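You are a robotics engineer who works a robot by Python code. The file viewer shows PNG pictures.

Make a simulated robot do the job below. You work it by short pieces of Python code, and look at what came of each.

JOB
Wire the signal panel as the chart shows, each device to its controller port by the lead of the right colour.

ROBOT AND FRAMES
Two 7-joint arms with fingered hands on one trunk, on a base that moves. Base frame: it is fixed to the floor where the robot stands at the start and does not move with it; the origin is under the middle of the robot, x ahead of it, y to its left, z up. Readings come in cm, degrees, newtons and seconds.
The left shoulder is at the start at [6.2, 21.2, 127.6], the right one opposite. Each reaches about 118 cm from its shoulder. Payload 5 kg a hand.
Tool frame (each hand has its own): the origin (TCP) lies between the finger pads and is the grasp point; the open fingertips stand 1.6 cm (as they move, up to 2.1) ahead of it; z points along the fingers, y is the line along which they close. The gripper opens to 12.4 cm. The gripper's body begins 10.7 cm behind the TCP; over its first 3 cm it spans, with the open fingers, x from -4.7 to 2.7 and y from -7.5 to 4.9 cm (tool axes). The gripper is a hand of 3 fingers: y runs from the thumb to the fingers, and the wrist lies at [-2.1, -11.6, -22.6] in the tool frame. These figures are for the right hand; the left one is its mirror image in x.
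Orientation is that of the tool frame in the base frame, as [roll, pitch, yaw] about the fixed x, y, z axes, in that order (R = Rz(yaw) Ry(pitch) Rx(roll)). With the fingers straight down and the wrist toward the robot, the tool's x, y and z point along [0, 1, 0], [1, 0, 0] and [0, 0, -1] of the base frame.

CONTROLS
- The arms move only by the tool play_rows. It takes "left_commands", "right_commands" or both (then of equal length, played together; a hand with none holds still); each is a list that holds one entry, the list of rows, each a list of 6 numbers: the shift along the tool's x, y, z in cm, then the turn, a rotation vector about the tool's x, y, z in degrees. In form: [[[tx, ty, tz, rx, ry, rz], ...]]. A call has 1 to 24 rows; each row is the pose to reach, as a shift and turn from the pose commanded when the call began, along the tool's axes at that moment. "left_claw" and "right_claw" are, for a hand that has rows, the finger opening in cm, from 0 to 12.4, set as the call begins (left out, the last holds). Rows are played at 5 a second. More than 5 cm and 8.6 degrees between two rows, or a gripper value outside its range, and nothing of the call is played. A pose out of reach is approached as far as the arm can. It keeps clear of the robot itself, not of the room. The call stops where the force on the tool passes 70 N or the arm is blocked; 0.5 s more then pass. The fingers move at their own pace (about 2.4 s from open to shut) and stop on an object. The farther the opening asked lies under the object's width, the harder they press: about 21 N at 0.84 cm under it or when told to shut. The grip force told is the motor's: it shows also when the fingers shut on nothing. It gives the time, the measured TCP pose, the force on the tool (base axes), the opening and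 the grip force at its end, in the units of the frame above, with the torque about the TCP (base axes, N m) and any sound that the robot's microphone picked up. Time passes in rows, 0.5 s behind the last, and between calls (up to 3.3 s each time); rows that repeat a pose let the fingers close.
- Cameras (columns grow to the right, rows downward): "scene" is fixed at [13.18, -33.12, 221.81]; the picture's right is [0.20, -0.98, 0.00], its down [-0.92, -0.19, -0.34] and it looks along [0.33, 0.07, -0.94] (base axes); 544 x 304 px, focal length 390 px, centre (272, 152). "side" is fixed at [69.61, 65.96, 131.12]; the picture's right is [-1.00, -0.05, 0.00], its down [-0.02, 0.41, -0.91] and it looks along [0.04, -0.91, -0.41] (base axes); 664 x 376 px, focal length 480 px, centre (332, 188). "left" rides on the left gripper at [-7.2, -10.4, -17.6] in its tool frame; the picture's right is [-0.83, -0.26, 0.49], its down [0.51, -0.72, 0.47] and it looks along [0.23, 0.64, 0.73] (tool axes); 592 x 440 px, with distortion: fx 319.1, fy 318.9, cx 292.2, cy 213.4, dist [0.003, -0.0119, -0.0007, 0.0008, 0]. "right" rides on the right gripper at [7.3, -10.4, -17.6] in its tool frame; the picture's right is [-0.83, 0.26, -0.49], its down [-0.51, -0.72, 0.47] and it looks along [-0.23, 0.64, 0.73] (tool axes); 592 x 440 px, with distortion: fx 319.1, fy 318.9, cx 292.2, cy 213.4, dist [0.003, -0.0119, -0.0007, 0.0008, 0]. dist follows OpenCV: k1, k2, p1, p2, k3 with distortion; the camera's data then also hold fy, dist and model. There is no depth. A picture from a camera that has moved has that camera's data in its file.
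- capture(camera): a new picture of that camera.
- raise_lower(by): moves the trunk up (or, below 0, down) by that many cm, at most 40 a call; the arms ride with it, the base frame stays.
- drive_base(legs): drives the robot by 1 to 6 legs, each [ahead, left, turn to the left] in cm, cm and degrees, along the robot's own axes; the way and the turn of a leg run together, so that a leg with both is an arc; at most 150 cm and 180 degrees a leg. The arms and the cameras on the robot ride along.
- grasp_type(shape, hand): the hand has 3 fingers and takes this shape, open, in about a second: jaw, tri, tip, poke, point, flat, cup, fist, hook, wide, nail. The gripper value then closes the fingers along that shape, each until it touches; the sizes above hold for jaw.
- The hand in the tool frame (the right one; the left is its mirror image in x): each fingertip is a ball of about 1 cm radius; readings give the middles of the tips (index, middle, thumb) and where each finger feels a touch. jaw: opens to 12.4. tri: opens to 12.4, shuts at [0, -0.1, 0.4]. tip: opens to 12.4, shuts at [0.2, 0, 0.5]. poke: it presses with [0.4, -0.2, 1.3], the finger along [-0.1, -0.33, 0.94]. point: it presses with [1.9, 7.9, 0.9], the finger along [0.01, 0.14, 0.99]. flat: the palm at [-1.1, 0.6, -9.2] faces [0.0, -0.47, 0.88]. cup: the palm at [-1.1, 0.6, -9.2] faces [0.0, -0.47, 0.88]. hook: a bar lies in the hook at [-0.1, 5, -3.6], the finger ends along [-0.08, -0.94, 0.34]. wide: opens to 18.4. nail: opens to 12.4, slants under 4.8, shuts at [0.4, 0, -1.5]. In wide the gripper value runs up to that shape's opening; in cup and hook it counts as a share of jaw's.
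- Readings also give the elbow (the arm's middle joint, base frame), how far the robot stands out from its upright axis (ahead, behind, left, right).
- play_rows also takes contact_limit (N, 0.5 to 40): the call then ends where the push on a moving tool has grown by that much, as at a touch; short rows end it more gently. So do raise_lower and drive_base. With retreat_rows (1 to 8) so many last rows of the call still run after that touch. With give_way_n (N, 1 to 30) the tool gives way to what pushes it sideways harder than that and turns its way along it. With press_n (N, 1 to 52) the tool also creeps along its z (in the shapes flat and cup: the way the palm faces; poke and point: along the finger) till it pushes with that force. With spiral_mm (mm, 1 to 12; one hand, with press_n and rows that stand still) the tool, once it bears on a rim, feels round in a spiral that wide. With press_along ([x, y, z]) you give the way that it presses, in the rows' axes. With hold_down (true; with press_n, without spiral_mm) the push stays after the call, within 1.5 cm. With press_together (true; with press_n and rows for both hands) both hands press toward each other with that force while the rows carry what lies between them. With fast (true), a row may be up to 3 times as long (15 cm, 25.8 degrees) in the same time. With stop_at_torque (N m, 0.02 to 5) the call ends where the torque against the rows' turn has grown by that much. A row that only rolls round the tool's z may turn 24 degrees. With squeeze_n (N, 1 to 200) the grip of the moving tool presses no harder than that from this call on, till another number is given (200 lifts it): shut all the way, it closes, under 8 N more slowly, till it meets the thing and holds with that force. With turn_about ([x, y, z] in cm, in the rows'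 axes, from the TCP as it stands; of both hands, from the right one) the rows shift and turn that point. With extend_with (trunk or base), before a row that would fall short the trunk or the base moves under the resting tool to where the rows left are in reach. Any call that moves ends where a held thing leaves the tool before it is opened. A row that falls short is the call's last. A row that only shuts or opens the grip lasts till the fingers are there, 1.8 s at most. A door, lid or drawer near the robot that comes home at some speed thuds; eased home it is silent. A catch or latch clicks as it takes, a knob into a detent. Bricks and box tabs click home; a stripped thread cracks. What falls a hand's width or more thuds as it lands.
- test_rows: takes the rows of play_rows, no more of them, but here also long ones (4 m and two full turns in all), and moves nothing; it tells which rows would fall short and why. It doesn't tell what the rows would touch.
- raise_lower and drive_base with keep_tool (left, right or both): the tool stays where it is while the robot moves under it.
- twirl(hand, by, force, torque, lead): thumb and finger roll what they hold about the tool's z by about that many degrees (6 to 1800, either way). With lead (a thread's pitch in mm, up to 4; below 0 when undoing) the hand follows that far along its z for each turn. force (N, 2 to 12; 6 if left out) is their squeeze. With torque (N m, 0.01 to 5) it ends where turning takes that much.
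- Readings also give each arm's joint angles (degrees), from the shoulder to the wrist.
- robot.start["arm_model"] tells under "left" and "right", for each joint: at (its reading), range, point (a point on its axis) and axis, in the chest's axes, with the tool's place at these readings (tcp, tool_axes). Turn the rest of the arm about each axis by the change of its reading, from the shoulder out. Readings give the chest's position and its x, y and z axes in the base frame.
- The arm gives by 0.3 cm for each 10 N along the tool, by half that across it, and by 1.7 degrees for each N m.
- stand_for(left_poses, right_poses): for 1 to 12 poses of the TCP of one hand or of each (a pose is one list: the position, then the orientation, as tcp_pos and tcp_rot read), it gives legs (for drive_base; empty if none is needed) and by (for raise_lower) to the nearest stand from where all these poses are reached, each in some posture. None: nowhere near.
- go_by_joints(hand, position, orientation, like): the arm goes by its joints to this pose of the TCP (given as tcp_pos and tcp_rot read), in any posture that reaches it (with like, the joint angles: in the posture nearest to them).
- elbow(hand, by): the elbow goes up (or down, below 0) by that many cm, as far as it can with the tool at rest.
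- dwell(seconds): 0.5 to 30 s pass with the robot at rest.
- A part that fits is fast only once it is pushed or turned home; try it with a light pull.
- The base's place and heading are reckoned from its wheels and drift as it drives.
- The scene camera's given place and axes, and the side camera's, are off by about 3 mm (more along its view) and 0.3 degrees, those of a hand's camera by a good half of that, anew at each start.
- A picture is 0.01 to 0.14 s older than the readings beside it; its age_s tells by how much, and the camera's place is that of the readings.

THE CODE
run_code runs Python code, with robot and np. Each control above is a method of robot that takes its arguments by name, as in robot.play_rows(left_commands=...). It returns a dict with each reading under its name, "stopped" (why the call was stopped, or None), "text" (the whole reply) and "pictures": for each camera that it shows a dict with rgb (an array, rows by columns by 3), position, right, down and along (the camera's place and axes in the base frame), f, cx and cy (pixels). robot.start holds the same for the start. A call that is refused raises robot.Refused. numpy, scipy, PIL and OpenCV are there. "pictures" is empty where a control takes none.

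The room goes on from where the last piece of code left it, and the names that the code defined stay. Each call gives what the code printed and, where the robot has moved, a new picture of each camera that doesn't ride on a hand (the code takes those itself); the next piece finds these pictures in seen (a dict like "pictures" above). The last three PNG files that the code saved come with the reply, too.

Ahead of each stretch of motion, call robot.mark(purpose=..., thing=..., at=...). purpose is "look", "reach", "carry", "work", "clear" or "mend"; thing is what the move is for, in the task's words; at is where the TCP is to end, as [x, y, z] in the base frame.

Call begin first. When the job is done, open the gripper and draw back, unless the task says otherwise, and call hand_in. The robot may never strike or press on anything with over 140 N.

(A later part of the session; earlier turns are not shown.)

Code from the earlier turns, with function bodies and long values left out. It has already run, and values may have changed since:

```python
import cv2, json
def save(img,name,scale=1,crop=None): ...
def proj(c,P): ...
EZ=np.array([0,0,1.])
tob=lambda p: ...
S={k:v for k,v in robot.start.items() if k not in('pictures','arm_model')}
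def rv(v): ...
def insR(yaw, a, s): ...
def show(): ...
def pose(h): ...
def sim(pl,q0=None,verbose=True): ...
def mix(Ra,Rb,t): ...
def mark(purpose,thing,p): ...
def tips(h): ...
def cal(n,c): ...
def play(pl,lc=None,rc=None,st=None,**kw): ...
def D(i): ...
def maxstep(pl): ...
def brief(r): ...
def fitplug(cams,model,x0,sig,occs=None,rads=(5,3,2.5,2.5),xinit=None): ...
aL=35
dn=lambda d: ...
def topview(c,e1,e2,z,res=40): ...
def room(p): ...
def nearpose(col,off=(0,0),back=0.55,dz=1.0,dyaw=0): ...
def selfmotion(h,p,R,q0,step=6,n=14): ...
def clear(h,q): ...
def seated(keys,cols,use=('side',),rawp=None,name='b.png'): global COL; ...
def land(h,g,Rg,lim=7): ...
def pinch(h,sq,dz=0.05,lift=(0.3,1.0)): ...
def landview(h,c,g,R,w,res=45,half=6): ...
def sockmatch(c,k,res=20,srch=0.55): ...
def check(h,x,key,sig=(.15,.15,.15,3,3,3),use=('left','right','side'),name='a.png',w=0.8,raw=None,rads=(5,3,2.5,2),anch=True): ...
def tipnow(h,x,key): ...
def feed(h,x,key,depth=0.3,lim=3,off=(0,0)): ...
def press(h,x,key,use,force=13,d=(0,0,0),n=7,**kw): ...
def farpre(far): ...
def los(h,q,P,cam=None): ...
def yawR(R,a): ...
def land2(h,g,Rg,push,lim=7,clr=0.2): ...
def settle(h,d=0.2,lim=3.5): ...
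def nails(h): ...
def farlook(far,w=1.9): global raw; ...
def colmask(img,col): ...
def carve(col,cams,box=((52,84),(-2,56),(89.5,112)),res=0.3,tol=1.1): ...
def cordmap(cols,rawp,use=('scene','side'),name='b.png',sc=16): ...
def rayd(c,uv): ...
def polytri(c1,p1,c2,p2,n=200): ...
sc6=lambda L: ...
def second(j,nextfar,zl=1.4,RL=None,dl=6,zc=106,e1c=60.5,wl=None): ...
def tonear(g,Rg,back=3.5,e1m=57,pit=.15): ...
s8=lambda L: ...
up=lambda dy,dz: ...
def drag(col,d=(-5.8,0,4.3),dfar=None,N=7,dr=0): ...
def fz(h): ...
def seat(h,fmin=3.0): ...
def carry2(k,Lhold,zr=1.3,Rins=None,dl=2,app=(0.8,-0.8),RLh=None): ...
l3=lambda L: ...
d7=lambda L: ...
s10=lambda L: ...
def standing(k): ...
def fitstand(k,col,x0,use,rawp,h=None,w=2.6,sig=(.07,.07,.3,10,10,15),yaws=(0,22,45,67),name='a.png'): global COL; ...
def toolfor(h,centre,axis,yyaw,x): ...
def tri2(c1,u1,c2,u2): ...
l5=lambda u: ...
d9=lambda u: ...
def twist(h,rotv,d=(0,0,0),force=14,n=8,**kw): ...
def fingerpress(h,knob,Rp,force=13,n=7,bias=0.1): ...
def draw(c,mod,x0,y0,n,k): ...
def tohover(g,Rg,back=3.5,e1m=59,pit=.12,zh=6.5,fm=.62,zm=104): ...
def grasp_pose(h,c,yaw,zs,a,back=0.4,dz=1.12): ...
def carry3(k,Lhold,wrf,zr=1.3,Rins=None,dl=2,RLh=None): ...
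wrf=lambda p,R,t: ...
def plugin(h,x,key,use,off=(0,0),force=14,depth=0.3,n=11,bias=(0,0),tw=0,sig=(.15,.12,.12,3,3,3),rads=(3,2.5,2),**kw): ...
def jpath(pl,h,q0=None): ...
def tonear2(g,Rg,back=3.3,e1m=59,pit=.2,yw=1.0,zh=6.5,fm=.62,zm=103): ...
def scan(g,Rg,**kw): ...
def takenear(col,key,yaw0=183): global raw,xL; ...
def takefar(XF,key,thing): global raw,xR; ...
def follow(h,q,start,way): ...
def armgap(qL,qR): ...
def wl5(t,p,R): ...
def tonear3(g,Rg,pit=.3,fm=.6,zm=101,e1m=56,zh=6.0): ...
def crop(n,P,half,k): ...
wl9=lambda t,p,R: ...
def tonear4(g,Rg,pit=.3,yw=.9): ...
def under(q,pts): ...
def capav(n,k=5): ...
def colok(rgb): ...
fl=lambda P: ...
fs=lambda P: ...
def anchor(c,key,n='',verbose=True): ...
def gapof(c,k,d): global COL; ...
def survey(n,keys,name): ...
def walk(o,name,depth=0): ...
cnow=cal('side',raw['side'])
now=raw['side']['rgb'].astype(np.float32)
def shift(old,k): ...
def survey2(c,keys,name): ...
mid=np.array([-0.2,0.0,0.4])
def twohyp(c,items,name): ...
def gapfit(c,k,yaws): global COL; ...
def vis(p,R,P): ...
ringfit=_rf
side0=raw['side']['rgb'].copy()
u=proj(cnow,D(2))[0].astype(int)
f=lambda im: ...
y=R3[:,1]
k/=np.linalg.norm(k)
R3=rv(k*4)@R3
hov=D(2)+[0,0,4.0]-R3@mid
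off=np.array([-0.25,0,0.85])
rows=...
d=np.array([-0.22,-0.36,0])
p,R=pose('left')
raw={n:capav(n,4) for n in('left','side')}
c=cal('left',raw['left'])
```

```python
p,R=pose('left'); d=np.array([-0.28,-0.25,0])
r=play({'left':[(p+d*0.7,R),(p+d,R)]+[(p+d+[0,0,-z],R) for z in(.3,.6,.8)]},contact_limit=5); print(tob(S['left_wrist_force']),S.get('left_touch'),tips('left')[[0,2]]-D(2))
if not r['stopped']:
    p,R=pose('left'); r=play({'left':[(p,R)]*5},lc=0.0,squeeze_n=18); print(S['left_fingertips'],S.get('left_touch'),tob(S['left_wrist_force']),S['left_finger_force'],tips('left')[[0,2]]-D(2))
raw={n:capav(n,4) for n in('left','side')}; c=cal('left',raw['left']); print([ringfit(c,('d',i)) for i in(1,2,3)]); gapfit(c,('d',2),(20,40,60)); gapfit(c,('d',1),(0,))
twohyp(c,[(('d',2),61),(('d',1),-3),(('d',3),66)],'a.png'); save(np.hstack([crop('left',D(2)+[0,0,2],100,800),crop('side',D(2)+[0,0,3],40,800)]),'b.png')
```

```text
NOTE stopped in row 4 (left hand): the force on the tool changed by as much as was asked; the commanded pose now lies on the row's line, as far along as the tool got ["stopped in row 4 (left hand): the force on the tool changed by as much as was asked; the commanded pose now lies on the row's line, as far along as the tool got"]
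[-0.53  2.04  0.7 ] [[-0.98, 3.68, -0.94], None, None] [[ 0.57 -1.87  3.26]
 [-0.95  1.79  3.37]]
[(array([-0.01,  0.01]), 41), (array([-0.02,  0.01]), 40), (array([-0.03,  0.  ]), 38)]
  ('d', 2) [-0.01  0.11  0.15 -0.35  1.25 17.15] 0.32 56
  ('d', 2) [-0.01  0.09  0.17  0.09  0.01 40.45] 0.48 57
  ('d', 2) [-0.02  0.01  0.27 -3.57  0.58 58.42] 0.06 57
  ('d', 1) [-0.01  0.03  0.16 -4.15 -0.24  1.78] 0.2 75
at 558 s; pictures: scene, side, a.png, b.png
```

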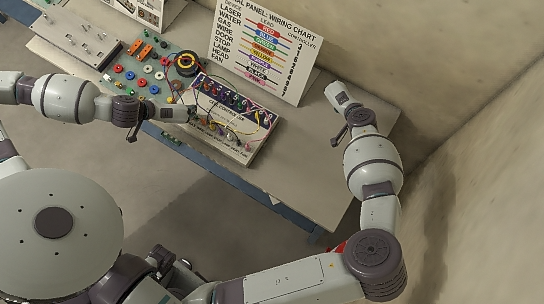

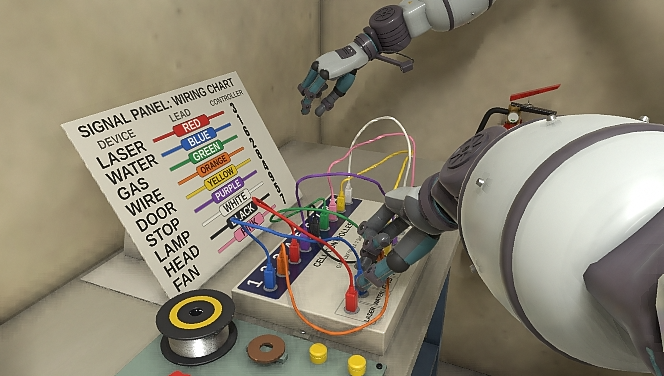

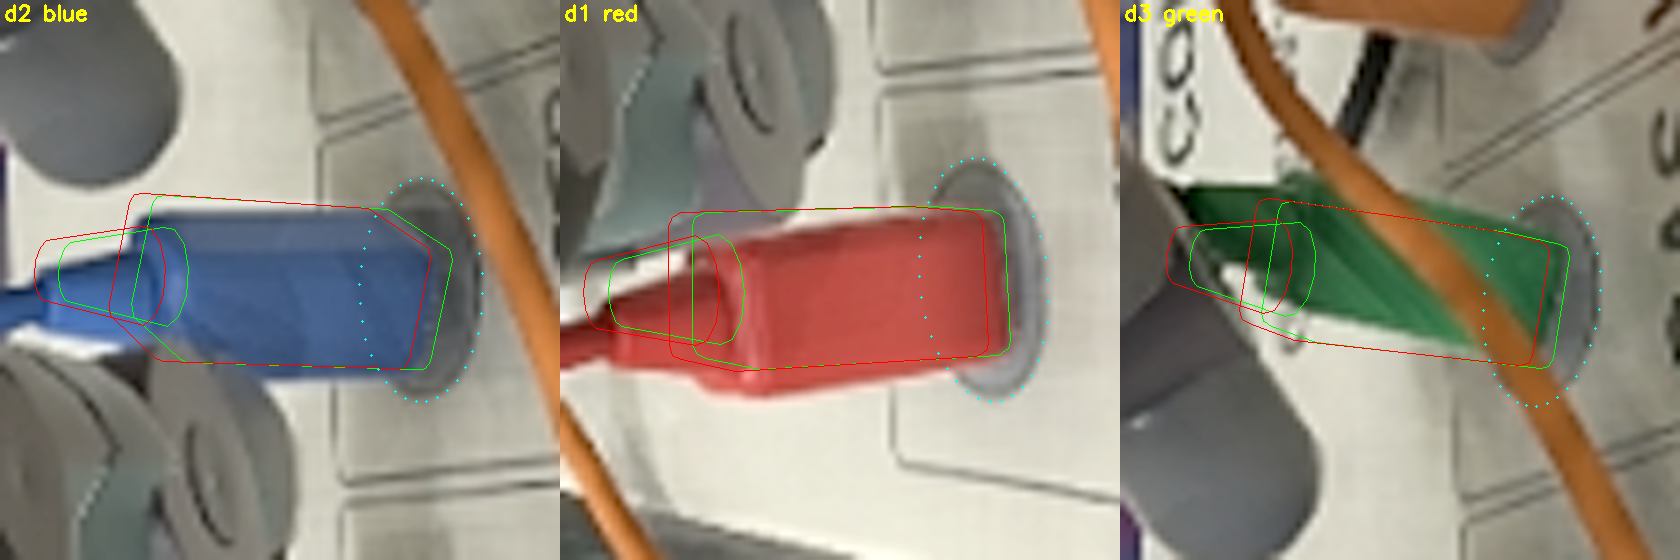

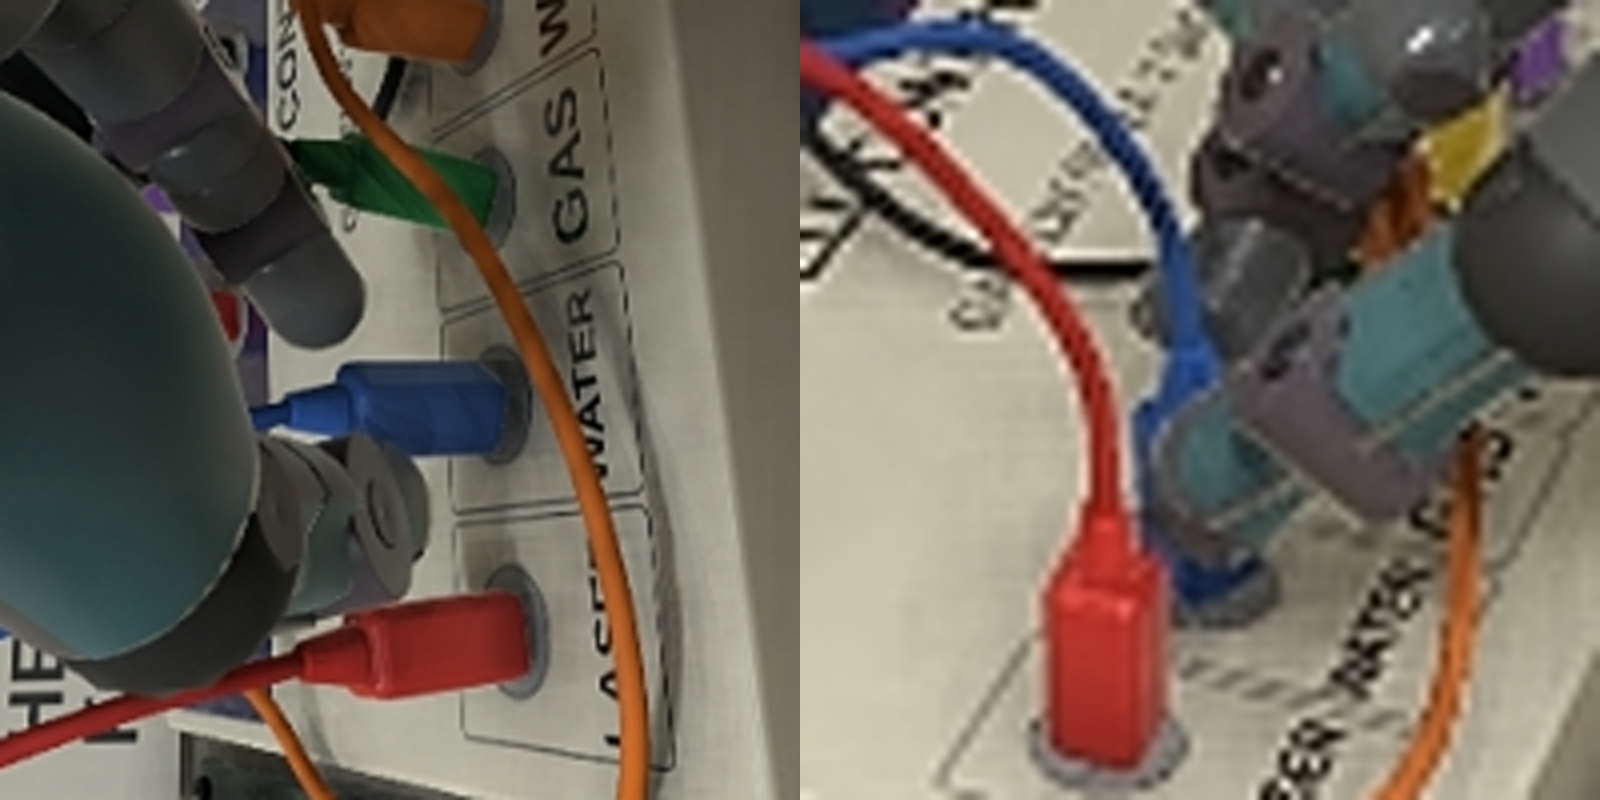

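```python
p,R=pose('left'); Rn=yawR(R,-4); d=np.array([0.17,0.17,0])
r=play({'left':[(p+d*0.7,mix(R,Rn,.6)),(p+d,Rn),(p+d,Rn)]},lc=1.6); print(tob(S['left_wrist_force']),S.get('left_touch'),tips('left')[[0,2]]-D(2))
p,R=pose('left'); r=play({'left':[(p+[0,0,-z],R) for z in(.3,.6,.8,.8)]},contact_limit=8); print(tob(S['left_wrist_force']),S.get('left_touch'),tips('left')[[0,2]]-D(2))
raw={n:capav(n,4) for n in('left','side')}; c=cal('left',raw['left']); print([ringfit(c,('d',i)) for i in(1,2,3)]); gapfit(c,('d',2),(50,60)); gapfit(c,('d',1),(0,))
twohyp(c,[(('d',2),61),(('d',1),-3),(('d',3),66)],'a.png'); save(np.hstack([crop('left',D(2)+[0,0,2],100,800),crop('side',D(2)+[0,0,3],40,800)]),'b.png')
```

```text
[-1.28 -0.58  1.8 ] [[-0.35, 0.91, 0.81], None, [0.06, -0.98, 0.94]] [[ 0.41 -1.79  3.49]
 [-0.7   1.36  3.57]]
[-2.12 -0.03  4.5 ] [[-0.07, 0.93, 0.74], None, [0.4, -1.02, 0.63]] [[ 0.63 -1.63  2.67]
 [-0.59  1.75  2.79]]
[(array([0.01, 0.  ]), 40), (array([-0.01,  0.01]), 41), (array([-0.01,  0.03]), 37)]
  ('d', 2) [ 0.    0.14  0.21  0.31  0.9  51.74] 0.42 48
  ('d', 2) [-0.    0.03  0.28 -4.4   0.68 62.91] 0.23 42
  ('d', 1) [ 0.01  0.    0.13 -4.27 -0.05 -2.41] 0.2 96
at 561 s; pictures: scene, side, a.png, b.png
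```

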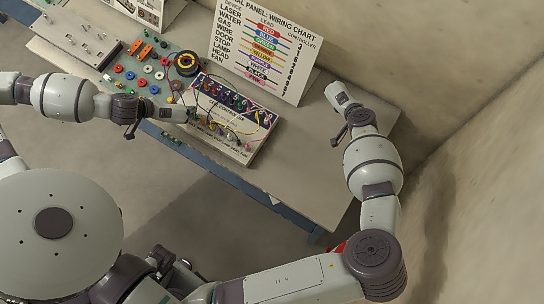

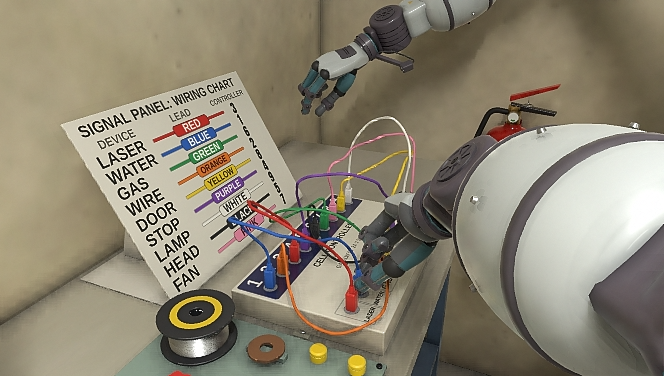

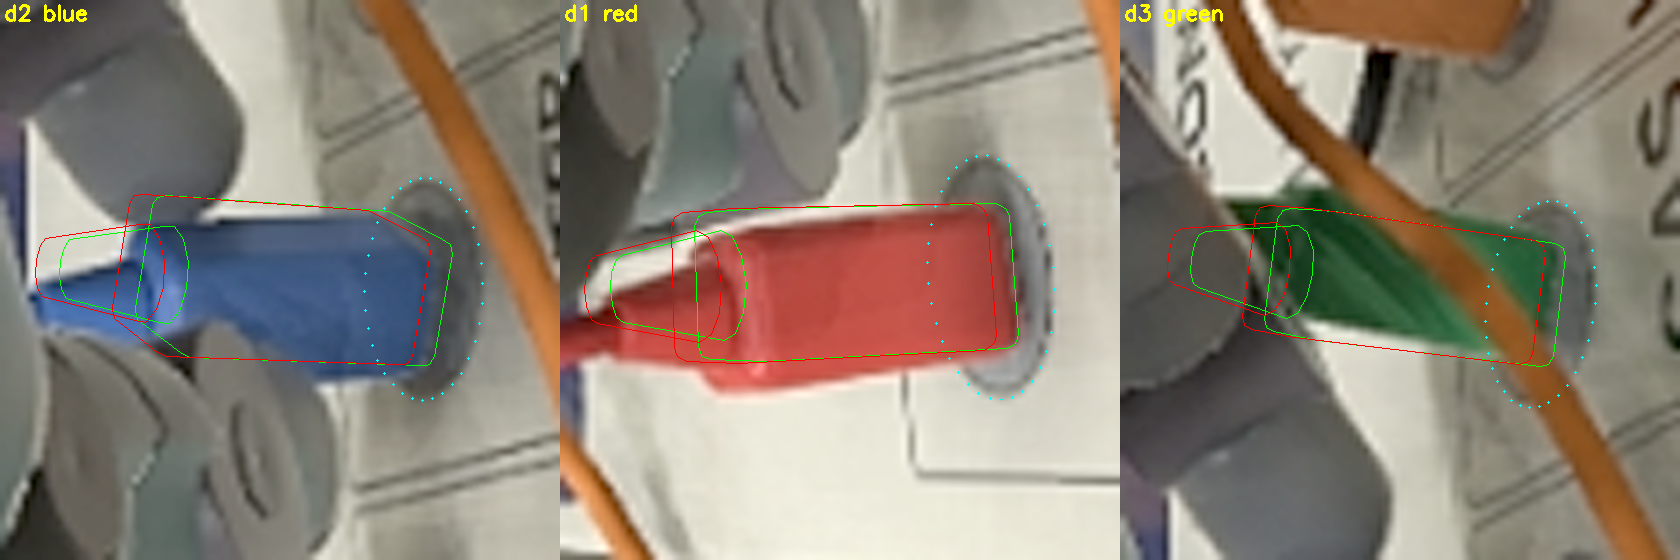

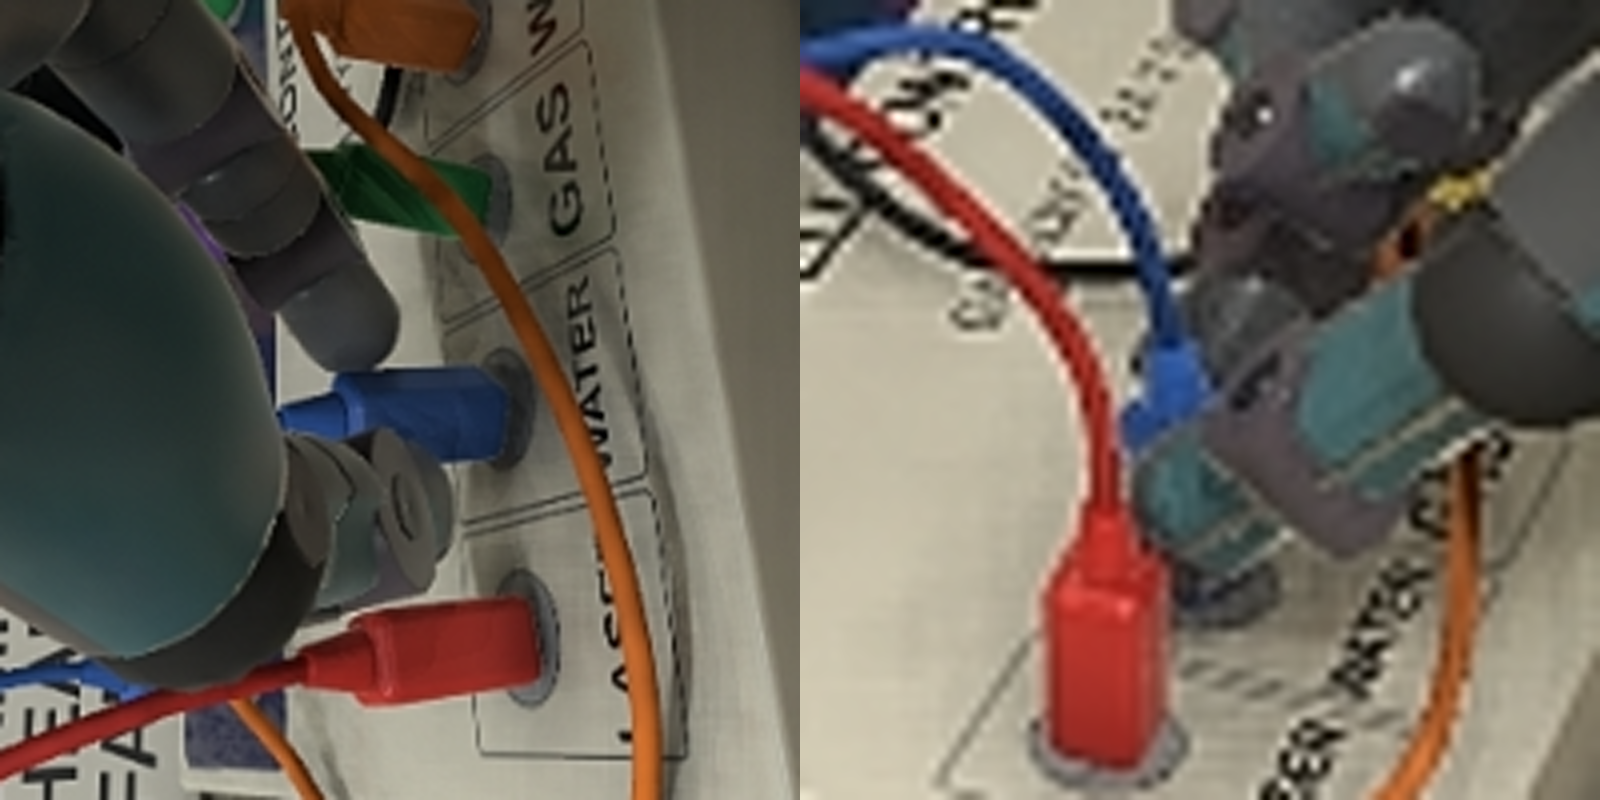

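```python
p,R=pose('left'); Rn=yawR(R,5); m=R@mid; d=np.array([0.3,0.12,0.03]); pn=p+m+d-Rn@mid
r=play({'left':[((p+pn)/2,mix(R,Rn,.5)),(pn,Rn),(pn,Rn)]}); print(tob(S['left_wrist_force']),S.get('left_touch'),tips('left')[[0,2]]-D(2))
p,R=pose('left'); r=play({'left':[(p,R)]*4},lc=0.0,squeeze_n=9); print(S['left_fingertips'],S.get('left_touch'),tob(S['left_wrist_force']),S['left_finger_force'],tips('left')[[0,2]]-D(2))
raw={n:capav(n,4) for n in('left','side')}; c=cal('left',raw['left']); print([ringfit(c,('d',i)) for i in(1,2,3)]); gapfit(c,('d',2),(10,25,40,55,70)); gapfit(c,('d',1),(0,))
twohyp(c,[(('d',2),61),(('d',1),-3),(('d',3),66)],'a.png'); save(np.hstack([crop('left',D(2)+[0,0,2],100,800),crop('side',D(2)+[0,0,3],40,800)]),'b.png')
```

```text
[-2.69  1.25  1.8 ] [[-0.94, 3.74, -1.5], None, [0.2, -1.01, 0.6]] [[ 1.04 -1.34  2.52]
 [-0.56  1.82  2.58]]
[[-0.3, 1.39, 0.53], [1.32, -0.47, -7.05], [0.05, -1.76, 0.41]] [[-0.42, 0.85, 0.45], None, [0.19, -0.88, 0.58]] [-2.44  0.28  1.2 ] 9.5 [[ 0.83 -1.27  2.51]
 [-0.32  1.68  2.61]]
[(array([0.  , 0.09]), 40), (array([0.03, 0.12]), 40), (array([0.  , 0.15]), 36)]
  ('d', 2) [ 0.03  0.14  0.18 -3.91 11.82 14.45] 0.05 51
  ('d', 2) [ 0.04  0.26  0.24  0.2   0.44 24.14] 0.49 48
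  ('d', 2) [ 0.05  0.23  0.24  0.15  0.34 40.42] 0.39 46
  ('d', 2) [ 0.03  0.13  0.3  -3.9  -0.18 62.97] 0.17 41
  ('d', 2) [ 0.03  0.09  0.3  -5.03  2.18 67.6 ] 0.11 34
  ('d', 1) [ 0.01  0.14  0.14 -3.14  0.    1.9 ] 0.28 83
at 563 s; pictures: scene, side, a.png, b.png
```

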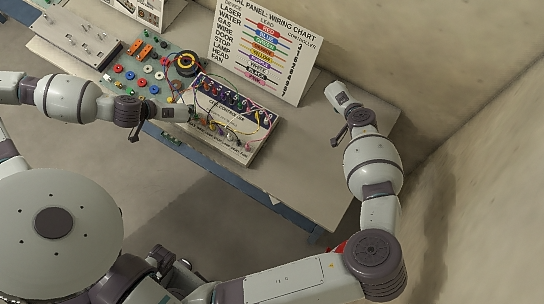

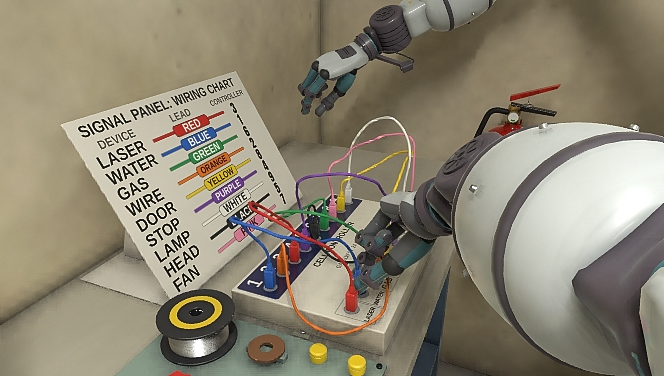

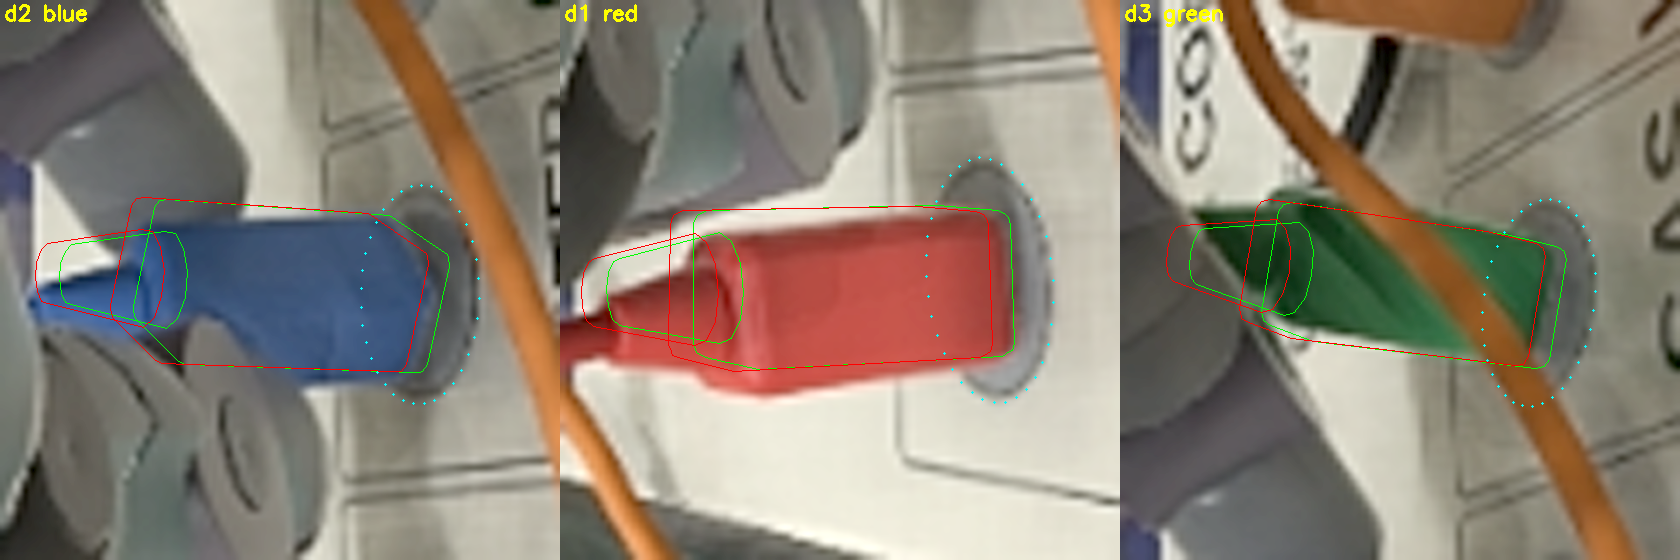

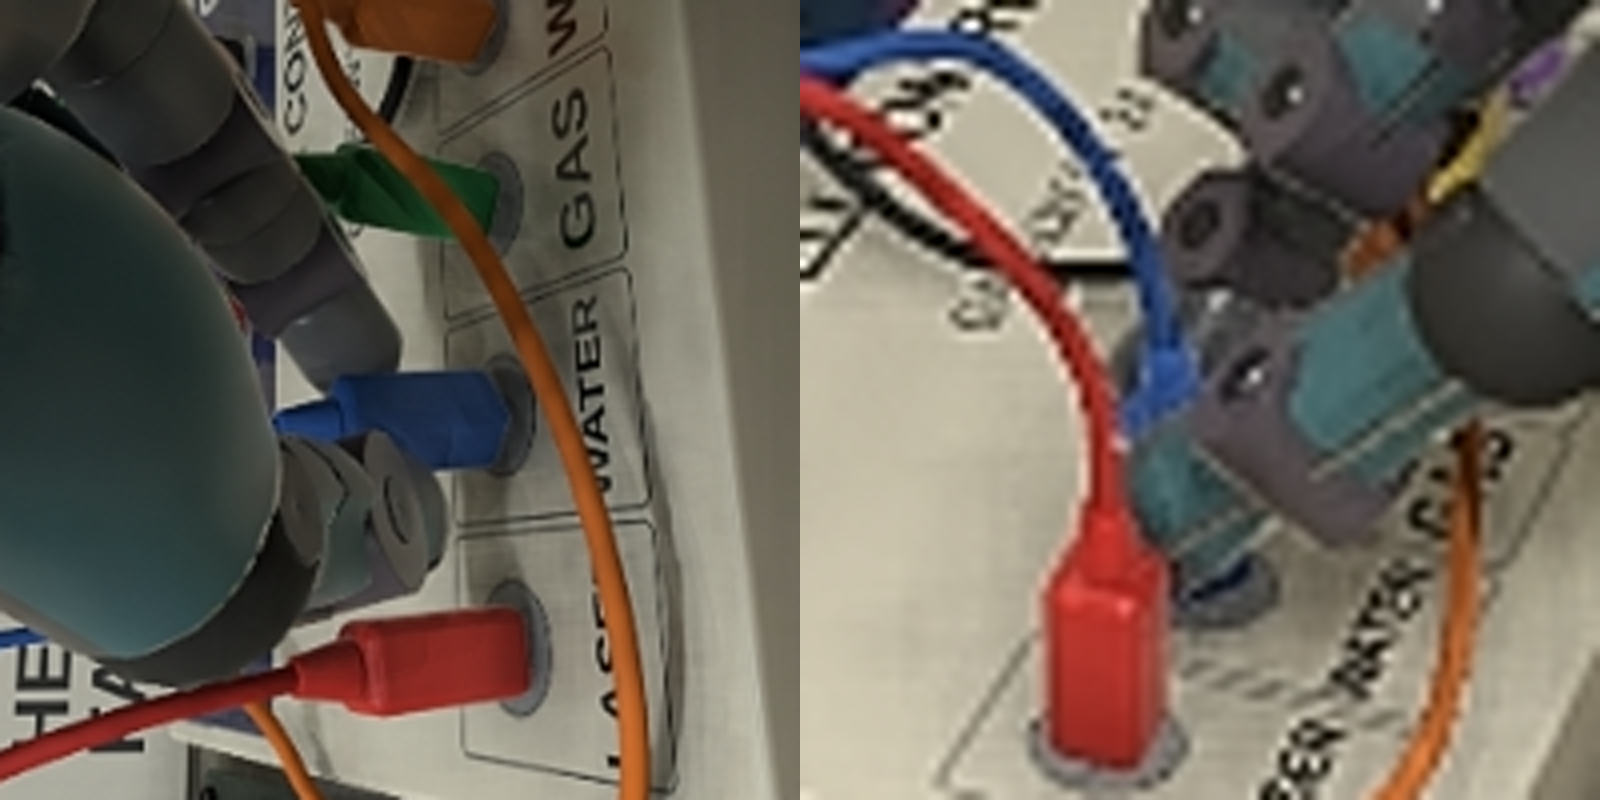

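```python
p,R=pose('left'); Rn=yawR(R,-16); m=R@mid; d=np.array([-0.36,-0.13,-0.03]); pn=p+m+d-Rn@mid
r=play({'left':[(p+(pn-p)*t,mix(R,Rn,t)) for t in(.3,.65,.9,1,1)]},squeeze_n=16); print(S['left_fingertips'],S.get('left_touch'),tob(S['left_wrist_force']),S['left_finger_force'],tips('left')[[0,2]]-D(2))
raw={n:capav(n,4) for n in('left','side')}; c=cal('left',raw['left']); print([ringfit(c,('d',i)) for i in(1,2,3)]); gapfit(c,('d',2),(0,15,30,45)); gapfit(c,('d',1),(0,)); gapfit(c,('d',3),(65,))
twohyp(c,[(('d',2),15),(('d',1),-3),(('d',3),66)],'a.png'); save(np.hstack([crop('left',D(2)+[0,0,2],100,800),crop('side',D(2)+[0,0,3],40,800)]),'b.png')
```

```text
[[-0.3, 1.39, 0.53], [1.24, -0.31, -7.06], [0.1, -1.6, 0.41]] [[-0.39, 0.67, 0.38], None, [0.17, -0.82, 0.47]] [ 1.3  -0.06 -0.1 ] 16.1 [[ 0.13 -1.45  2.54]
 [-0.1   1.56  2.67]]
[(array([-0.04, -0.1 ]), 41), (array([-0.06, -0.07]), 41), (array([-0.07, -0.05]), 35)]
  ('d', 2) [-0.05  0.02  0.29 -0.58 -4.7   0.95] 0.45 50
  ('d', 2) [-0.02 -0.04  0.24 -1.71 -3.43 15.24] 0.33 52
  ('d', 2) [-0.04 -0.04  0.23 -1.   -2.   26.29] 0.27 52
  ('d', 2) [-0.05 -0.01  0.26  2.41  0.81 38.6 ] 0.33 51
  ('d', 1) [-0.03 -0.06  0.11 -3.11  0.9  -2.6 ] 0.29 97
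  ('d', 3) [-0.08 -0.14  0.24  0.98 -1.07 64.04] 0.38 29
at 565 s; pictures: scene, side, a.png, b.png
```

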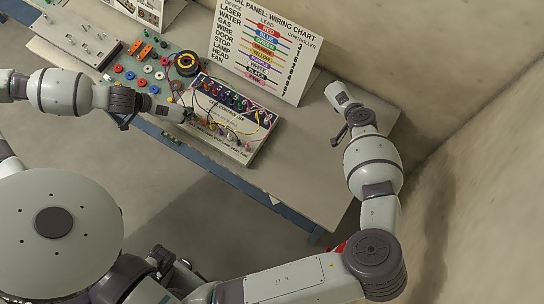

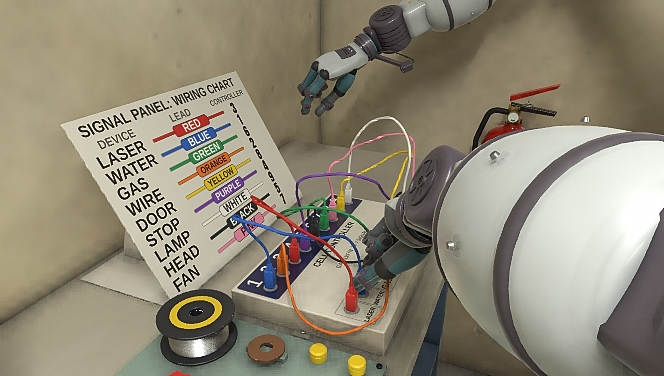

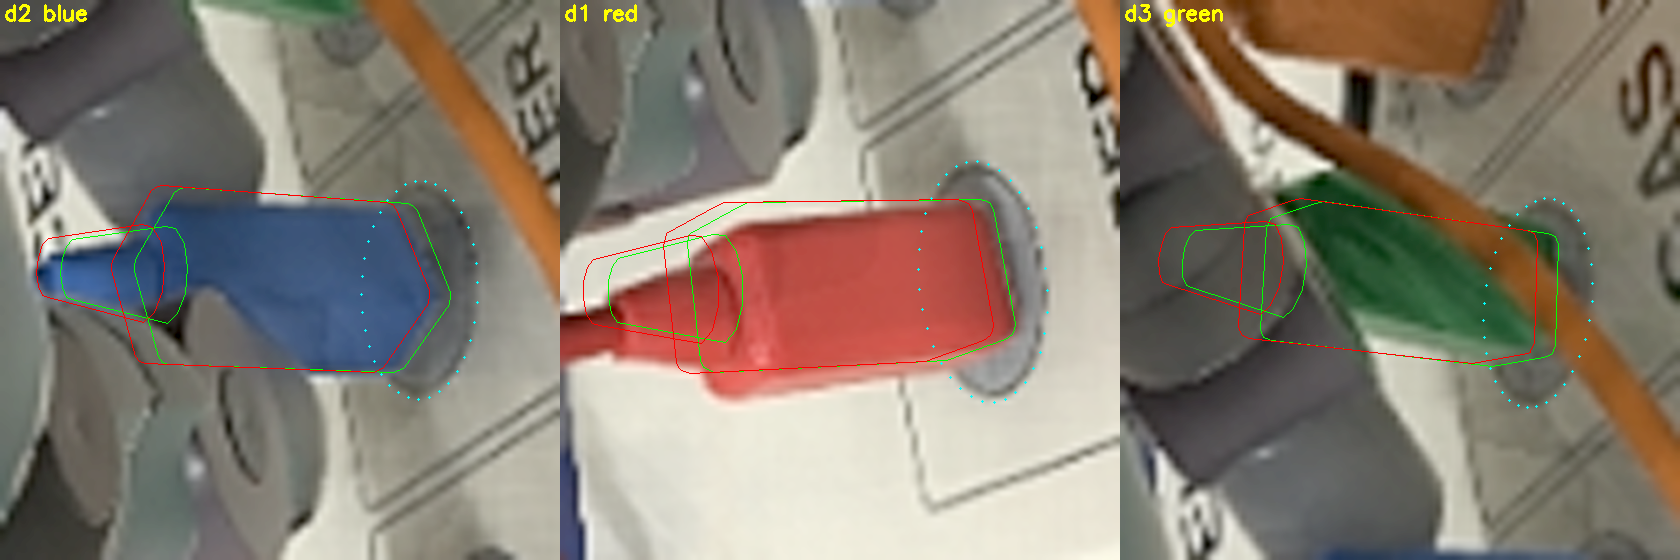

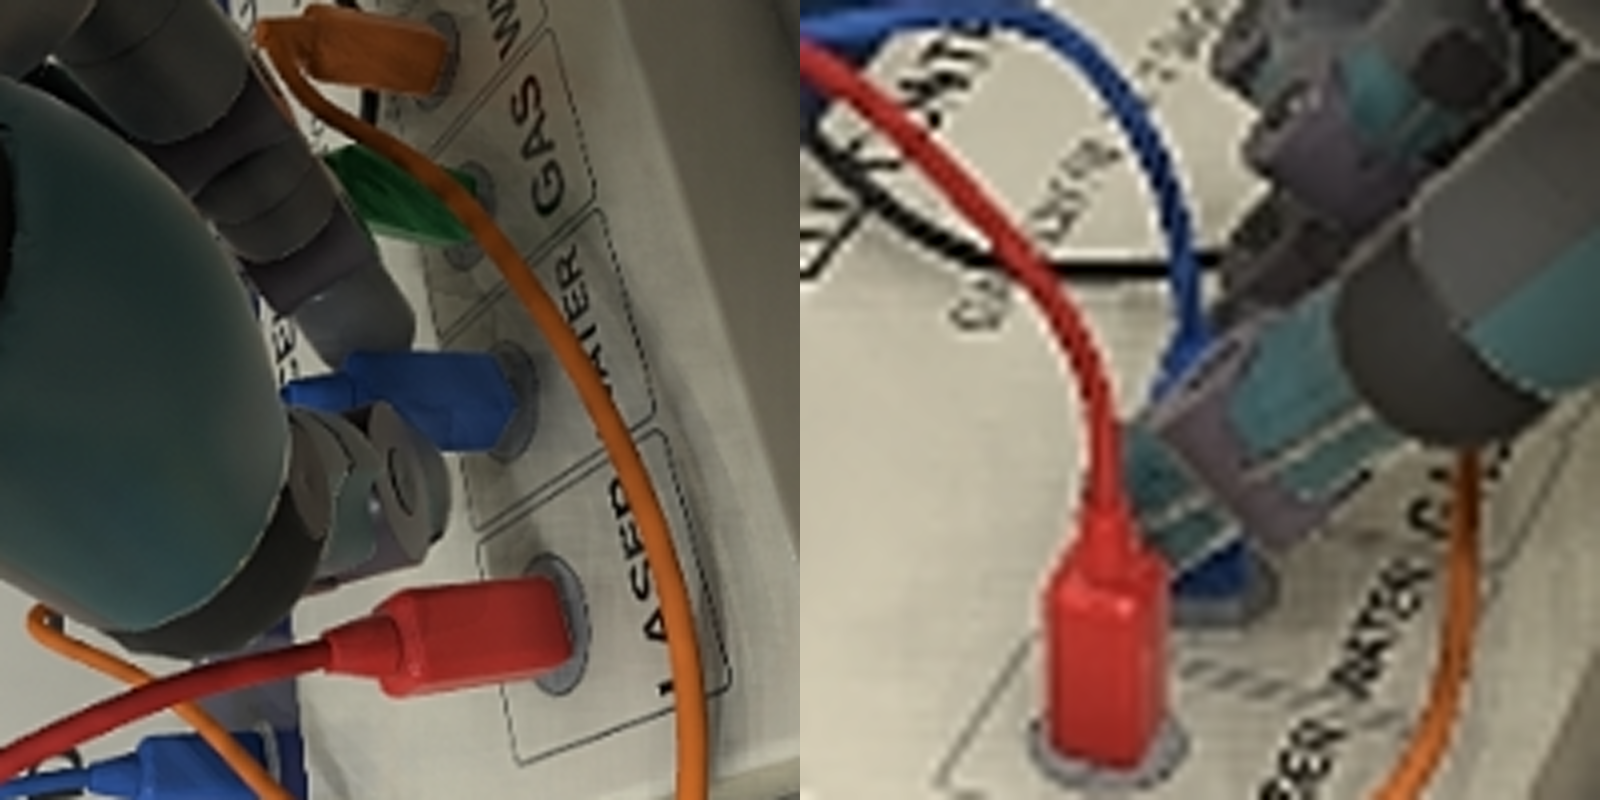

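```python
mark('mend','blue plug into WATER',pose('left')[0]-[0,0,0.25])
y=pose('left')[1][:,1]; k=np.cross(y,EZ); k/=np.linalg.norm(k)
r=twist('left',k*3,d=(-0.1,0.06,-0.3),force=15,n=8,squeeze_n=20)
raw={n:capav(n,4) for n in('left','side')}; c=cal('left',raw['left']); gapfit(c,('d',2),(0,15,30)); gapfit(c,('d',1),(0,)); gapfit(c,('d',3),(65,))
twohyp(c,[(('d',2),15),(('d',1),-3),(('d',3),66)],'a.png'); save(np.hstack([crop('left',D(2)+[0,0,2],100,800),crop('side',D(2)+[0,0,3],40,800)]),'b.png')
```

```text
['time_s: 566.4']
tcp [60.39 33.02 92.76] F [-1.12 -1.58 15.7 ] T [-0.14 -0.06  0.01] g 19.9 [[-0.26, 1.39, 0.48], [1.24, -0.31, -7.06], [0.49, -1.4, 0.34]] [[-0.22, 0.67, 0.54], None, [0.44, -0.71, 0.42]]
  ('d', 2) [ 0.14  0.03  0.11  1.09 -1.22 -0.47] 0.3 49
  ('d', 2) [ 0.14  0.02  0.08  1.47  1.28 14.57] 0.31 51
  ('d', 2) [ 0.13  0.01  0.09  0.8  -0.87 35.21] 0.27 51
  ('d', 1) [ 0.17  0.06  0.14 -4.17 -0.4  -1.98] 0.16 92
  ('d', 3) [ 0.15 -0.05  0.15  0.69 -0.22 64.19] 0.4 25
at 566 s; pictures: scene, side, a.png, b.png
```

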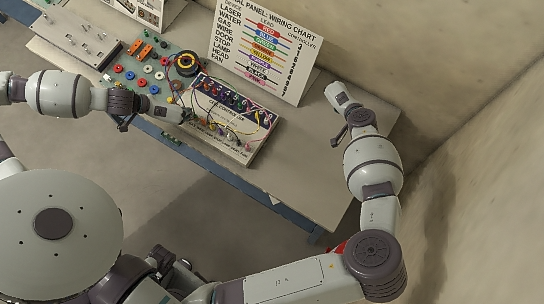

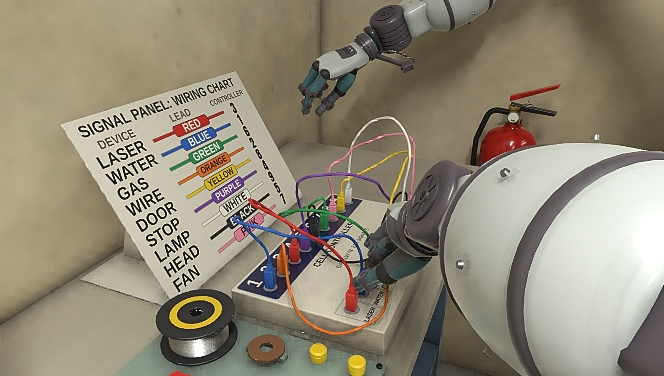

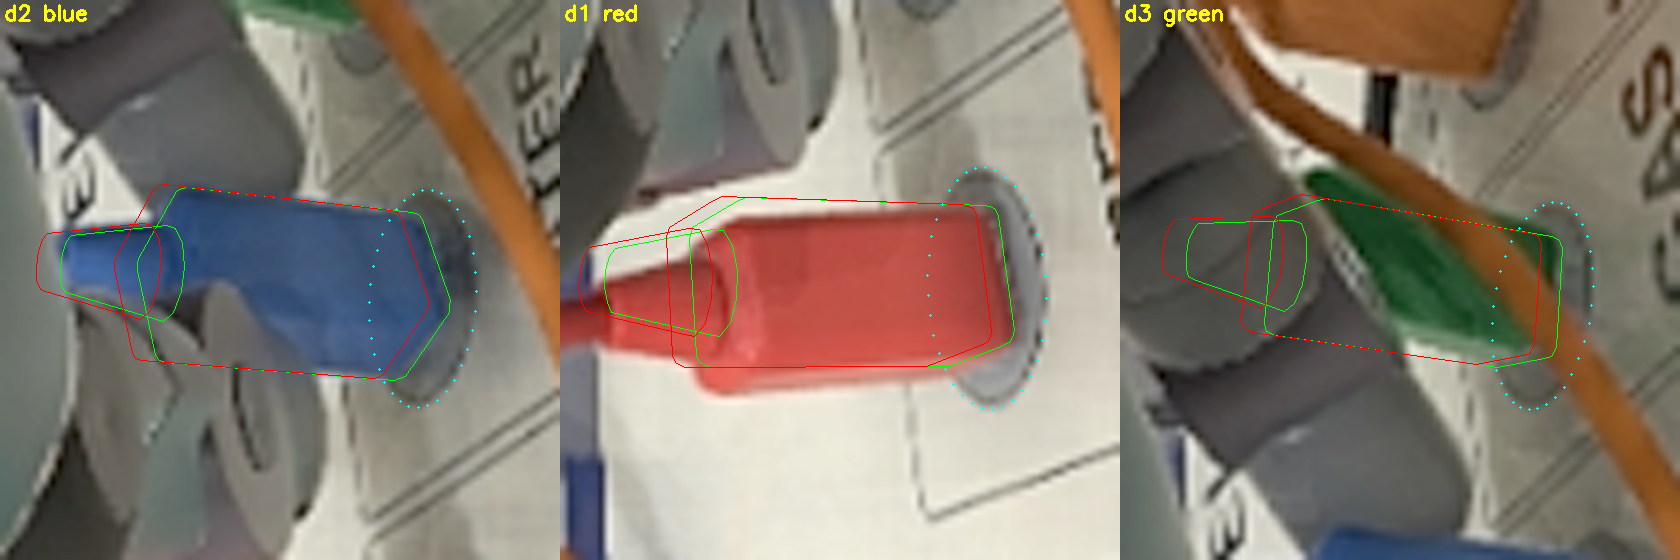

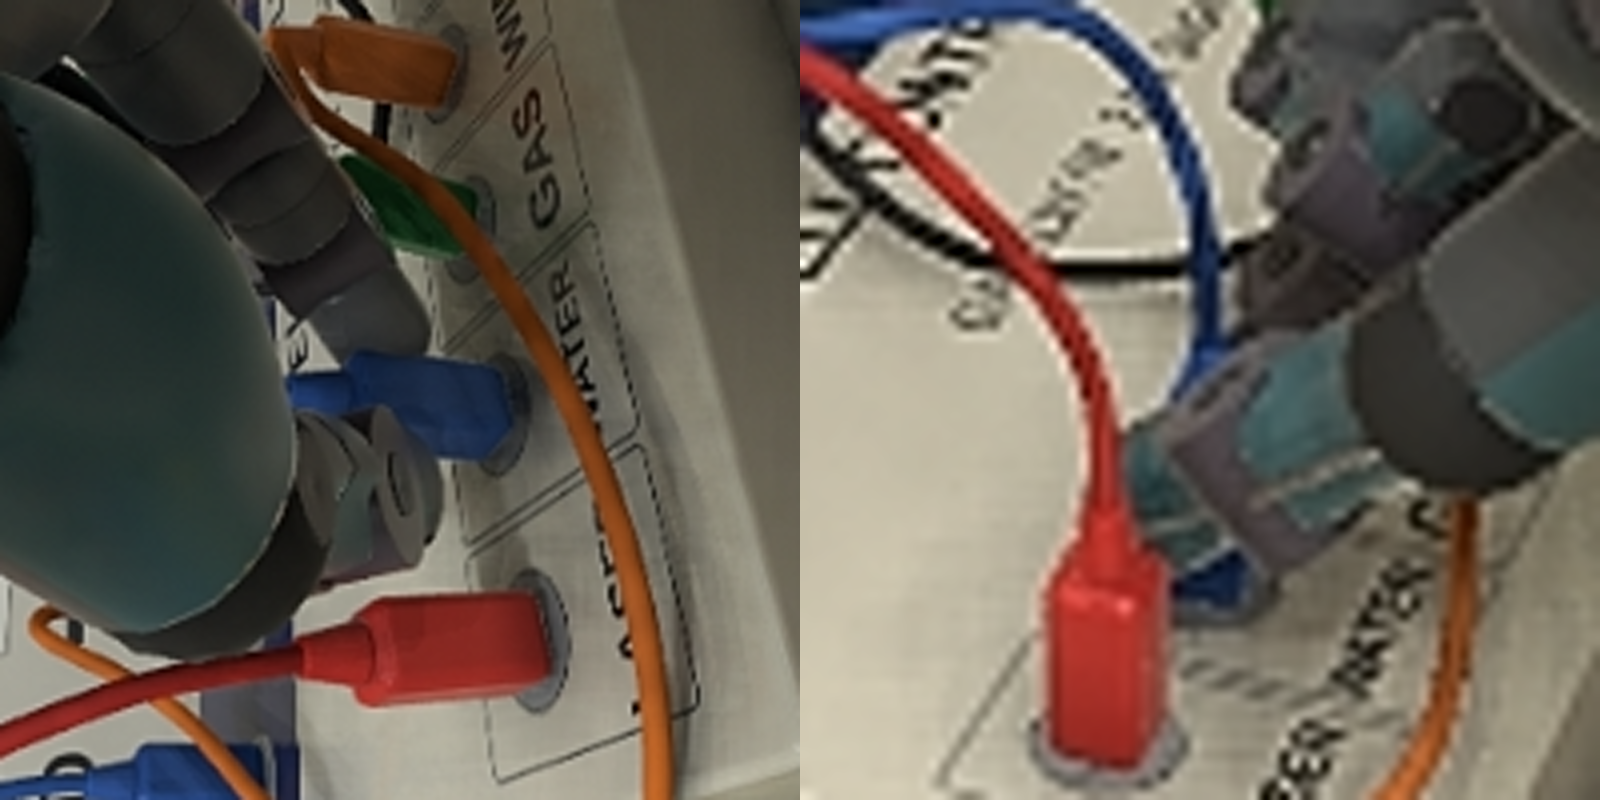

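```python
p,R=pose('left'); g=p+[-4.2,-0.7,3.6]
mark('clear','blue plug in WATER',g)
rows=[(p+[0,0,0.45],R),(p+[-0.1,0,0.75],R),(p+[-0.9,-0.15,1.5],R),(p+[-2.3,-0.4,2.7],R),(p+[-3.7,-0.6,3.8],R),(g+[0,0,0.7],R)]
sim({'left':rows}); r=play({'left':rows},lc=1.4); show()
raw={n:capav(n,6) for n in('left','side')}; c=cal('left',raw['left'])
gapfit(c,('d',2),(15,30)); gapfit(c,('d',1),(0,)); gapfit(c,('d',3),(55,65)); gapfit(c,('d',4),(25,))
twohyp(c,[(('d',2),15),(('d',1),-3),(('d',3),66)],'a.png')
u=proj(cnow,D(2)+[0,0,2])[0].astype(int); f=lambda im:cv2.resize(im[u[1]-42:u[1]+38,u[0]-30:u[0]+34].astype(np.uint8),(768,960),interpolation=cv2.INTER_CUBIC)
save(np.hstack([f(now),f(raw['side']['rgb'])]),'b.png'); save(raw['left']['rgb'],'c.png',2)
```

```text
rows 6 {('left', 'plugs'): (5.0, 'hand', 0)}
  left [ 107.   85. -103.  140.   47.  -26.  -13.] elbow [ 19.  80. 126.]
left tcp [56.12 32.29 96.32] q [ 105.   85. -102.  140.   45.  -26.  -11.] elbow [ 19.  80. 126.] wrist [ 43.  44. 114.] F [-0.09 -0.03 -0.5 ] w 1.35 g 0.0
right tcp [ 89.18 -12.93 102.41] q [ 136.   42. -136.   87.    2.   12.   74.] elbow [ 39. -42. 139.] wrist [ 75. -26. 119.] F [ 0.13 -0.06  0.2 ] w 2.13 g 0.1
  ('d', 2) [-0.02  0.01  0.05 -0.05 -0.12 14.94] 0.29 54
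  ('d', 2) [-0.02  0.    0.06 -0.09 -0.24 30.34] 0.42 53
  ('d', 1) [-0.01  0.05  0.12 -3.02  1.04 -3.92] 0.29 77
  ('d', 3) [-0.06 -0.04  0.17  1.45 -0.53 60.92] 0.32 39
  ('d', 3) [-0.06 -0.02  0.17  1.   -1.04 62.91] 0.31 39
  ('d', 4) [-0.02  0.04  0.11 -0.25  0.56 29.63] 0.17 66
at 568 s; pictures: scene, side, a.png, b.png, c.png
```

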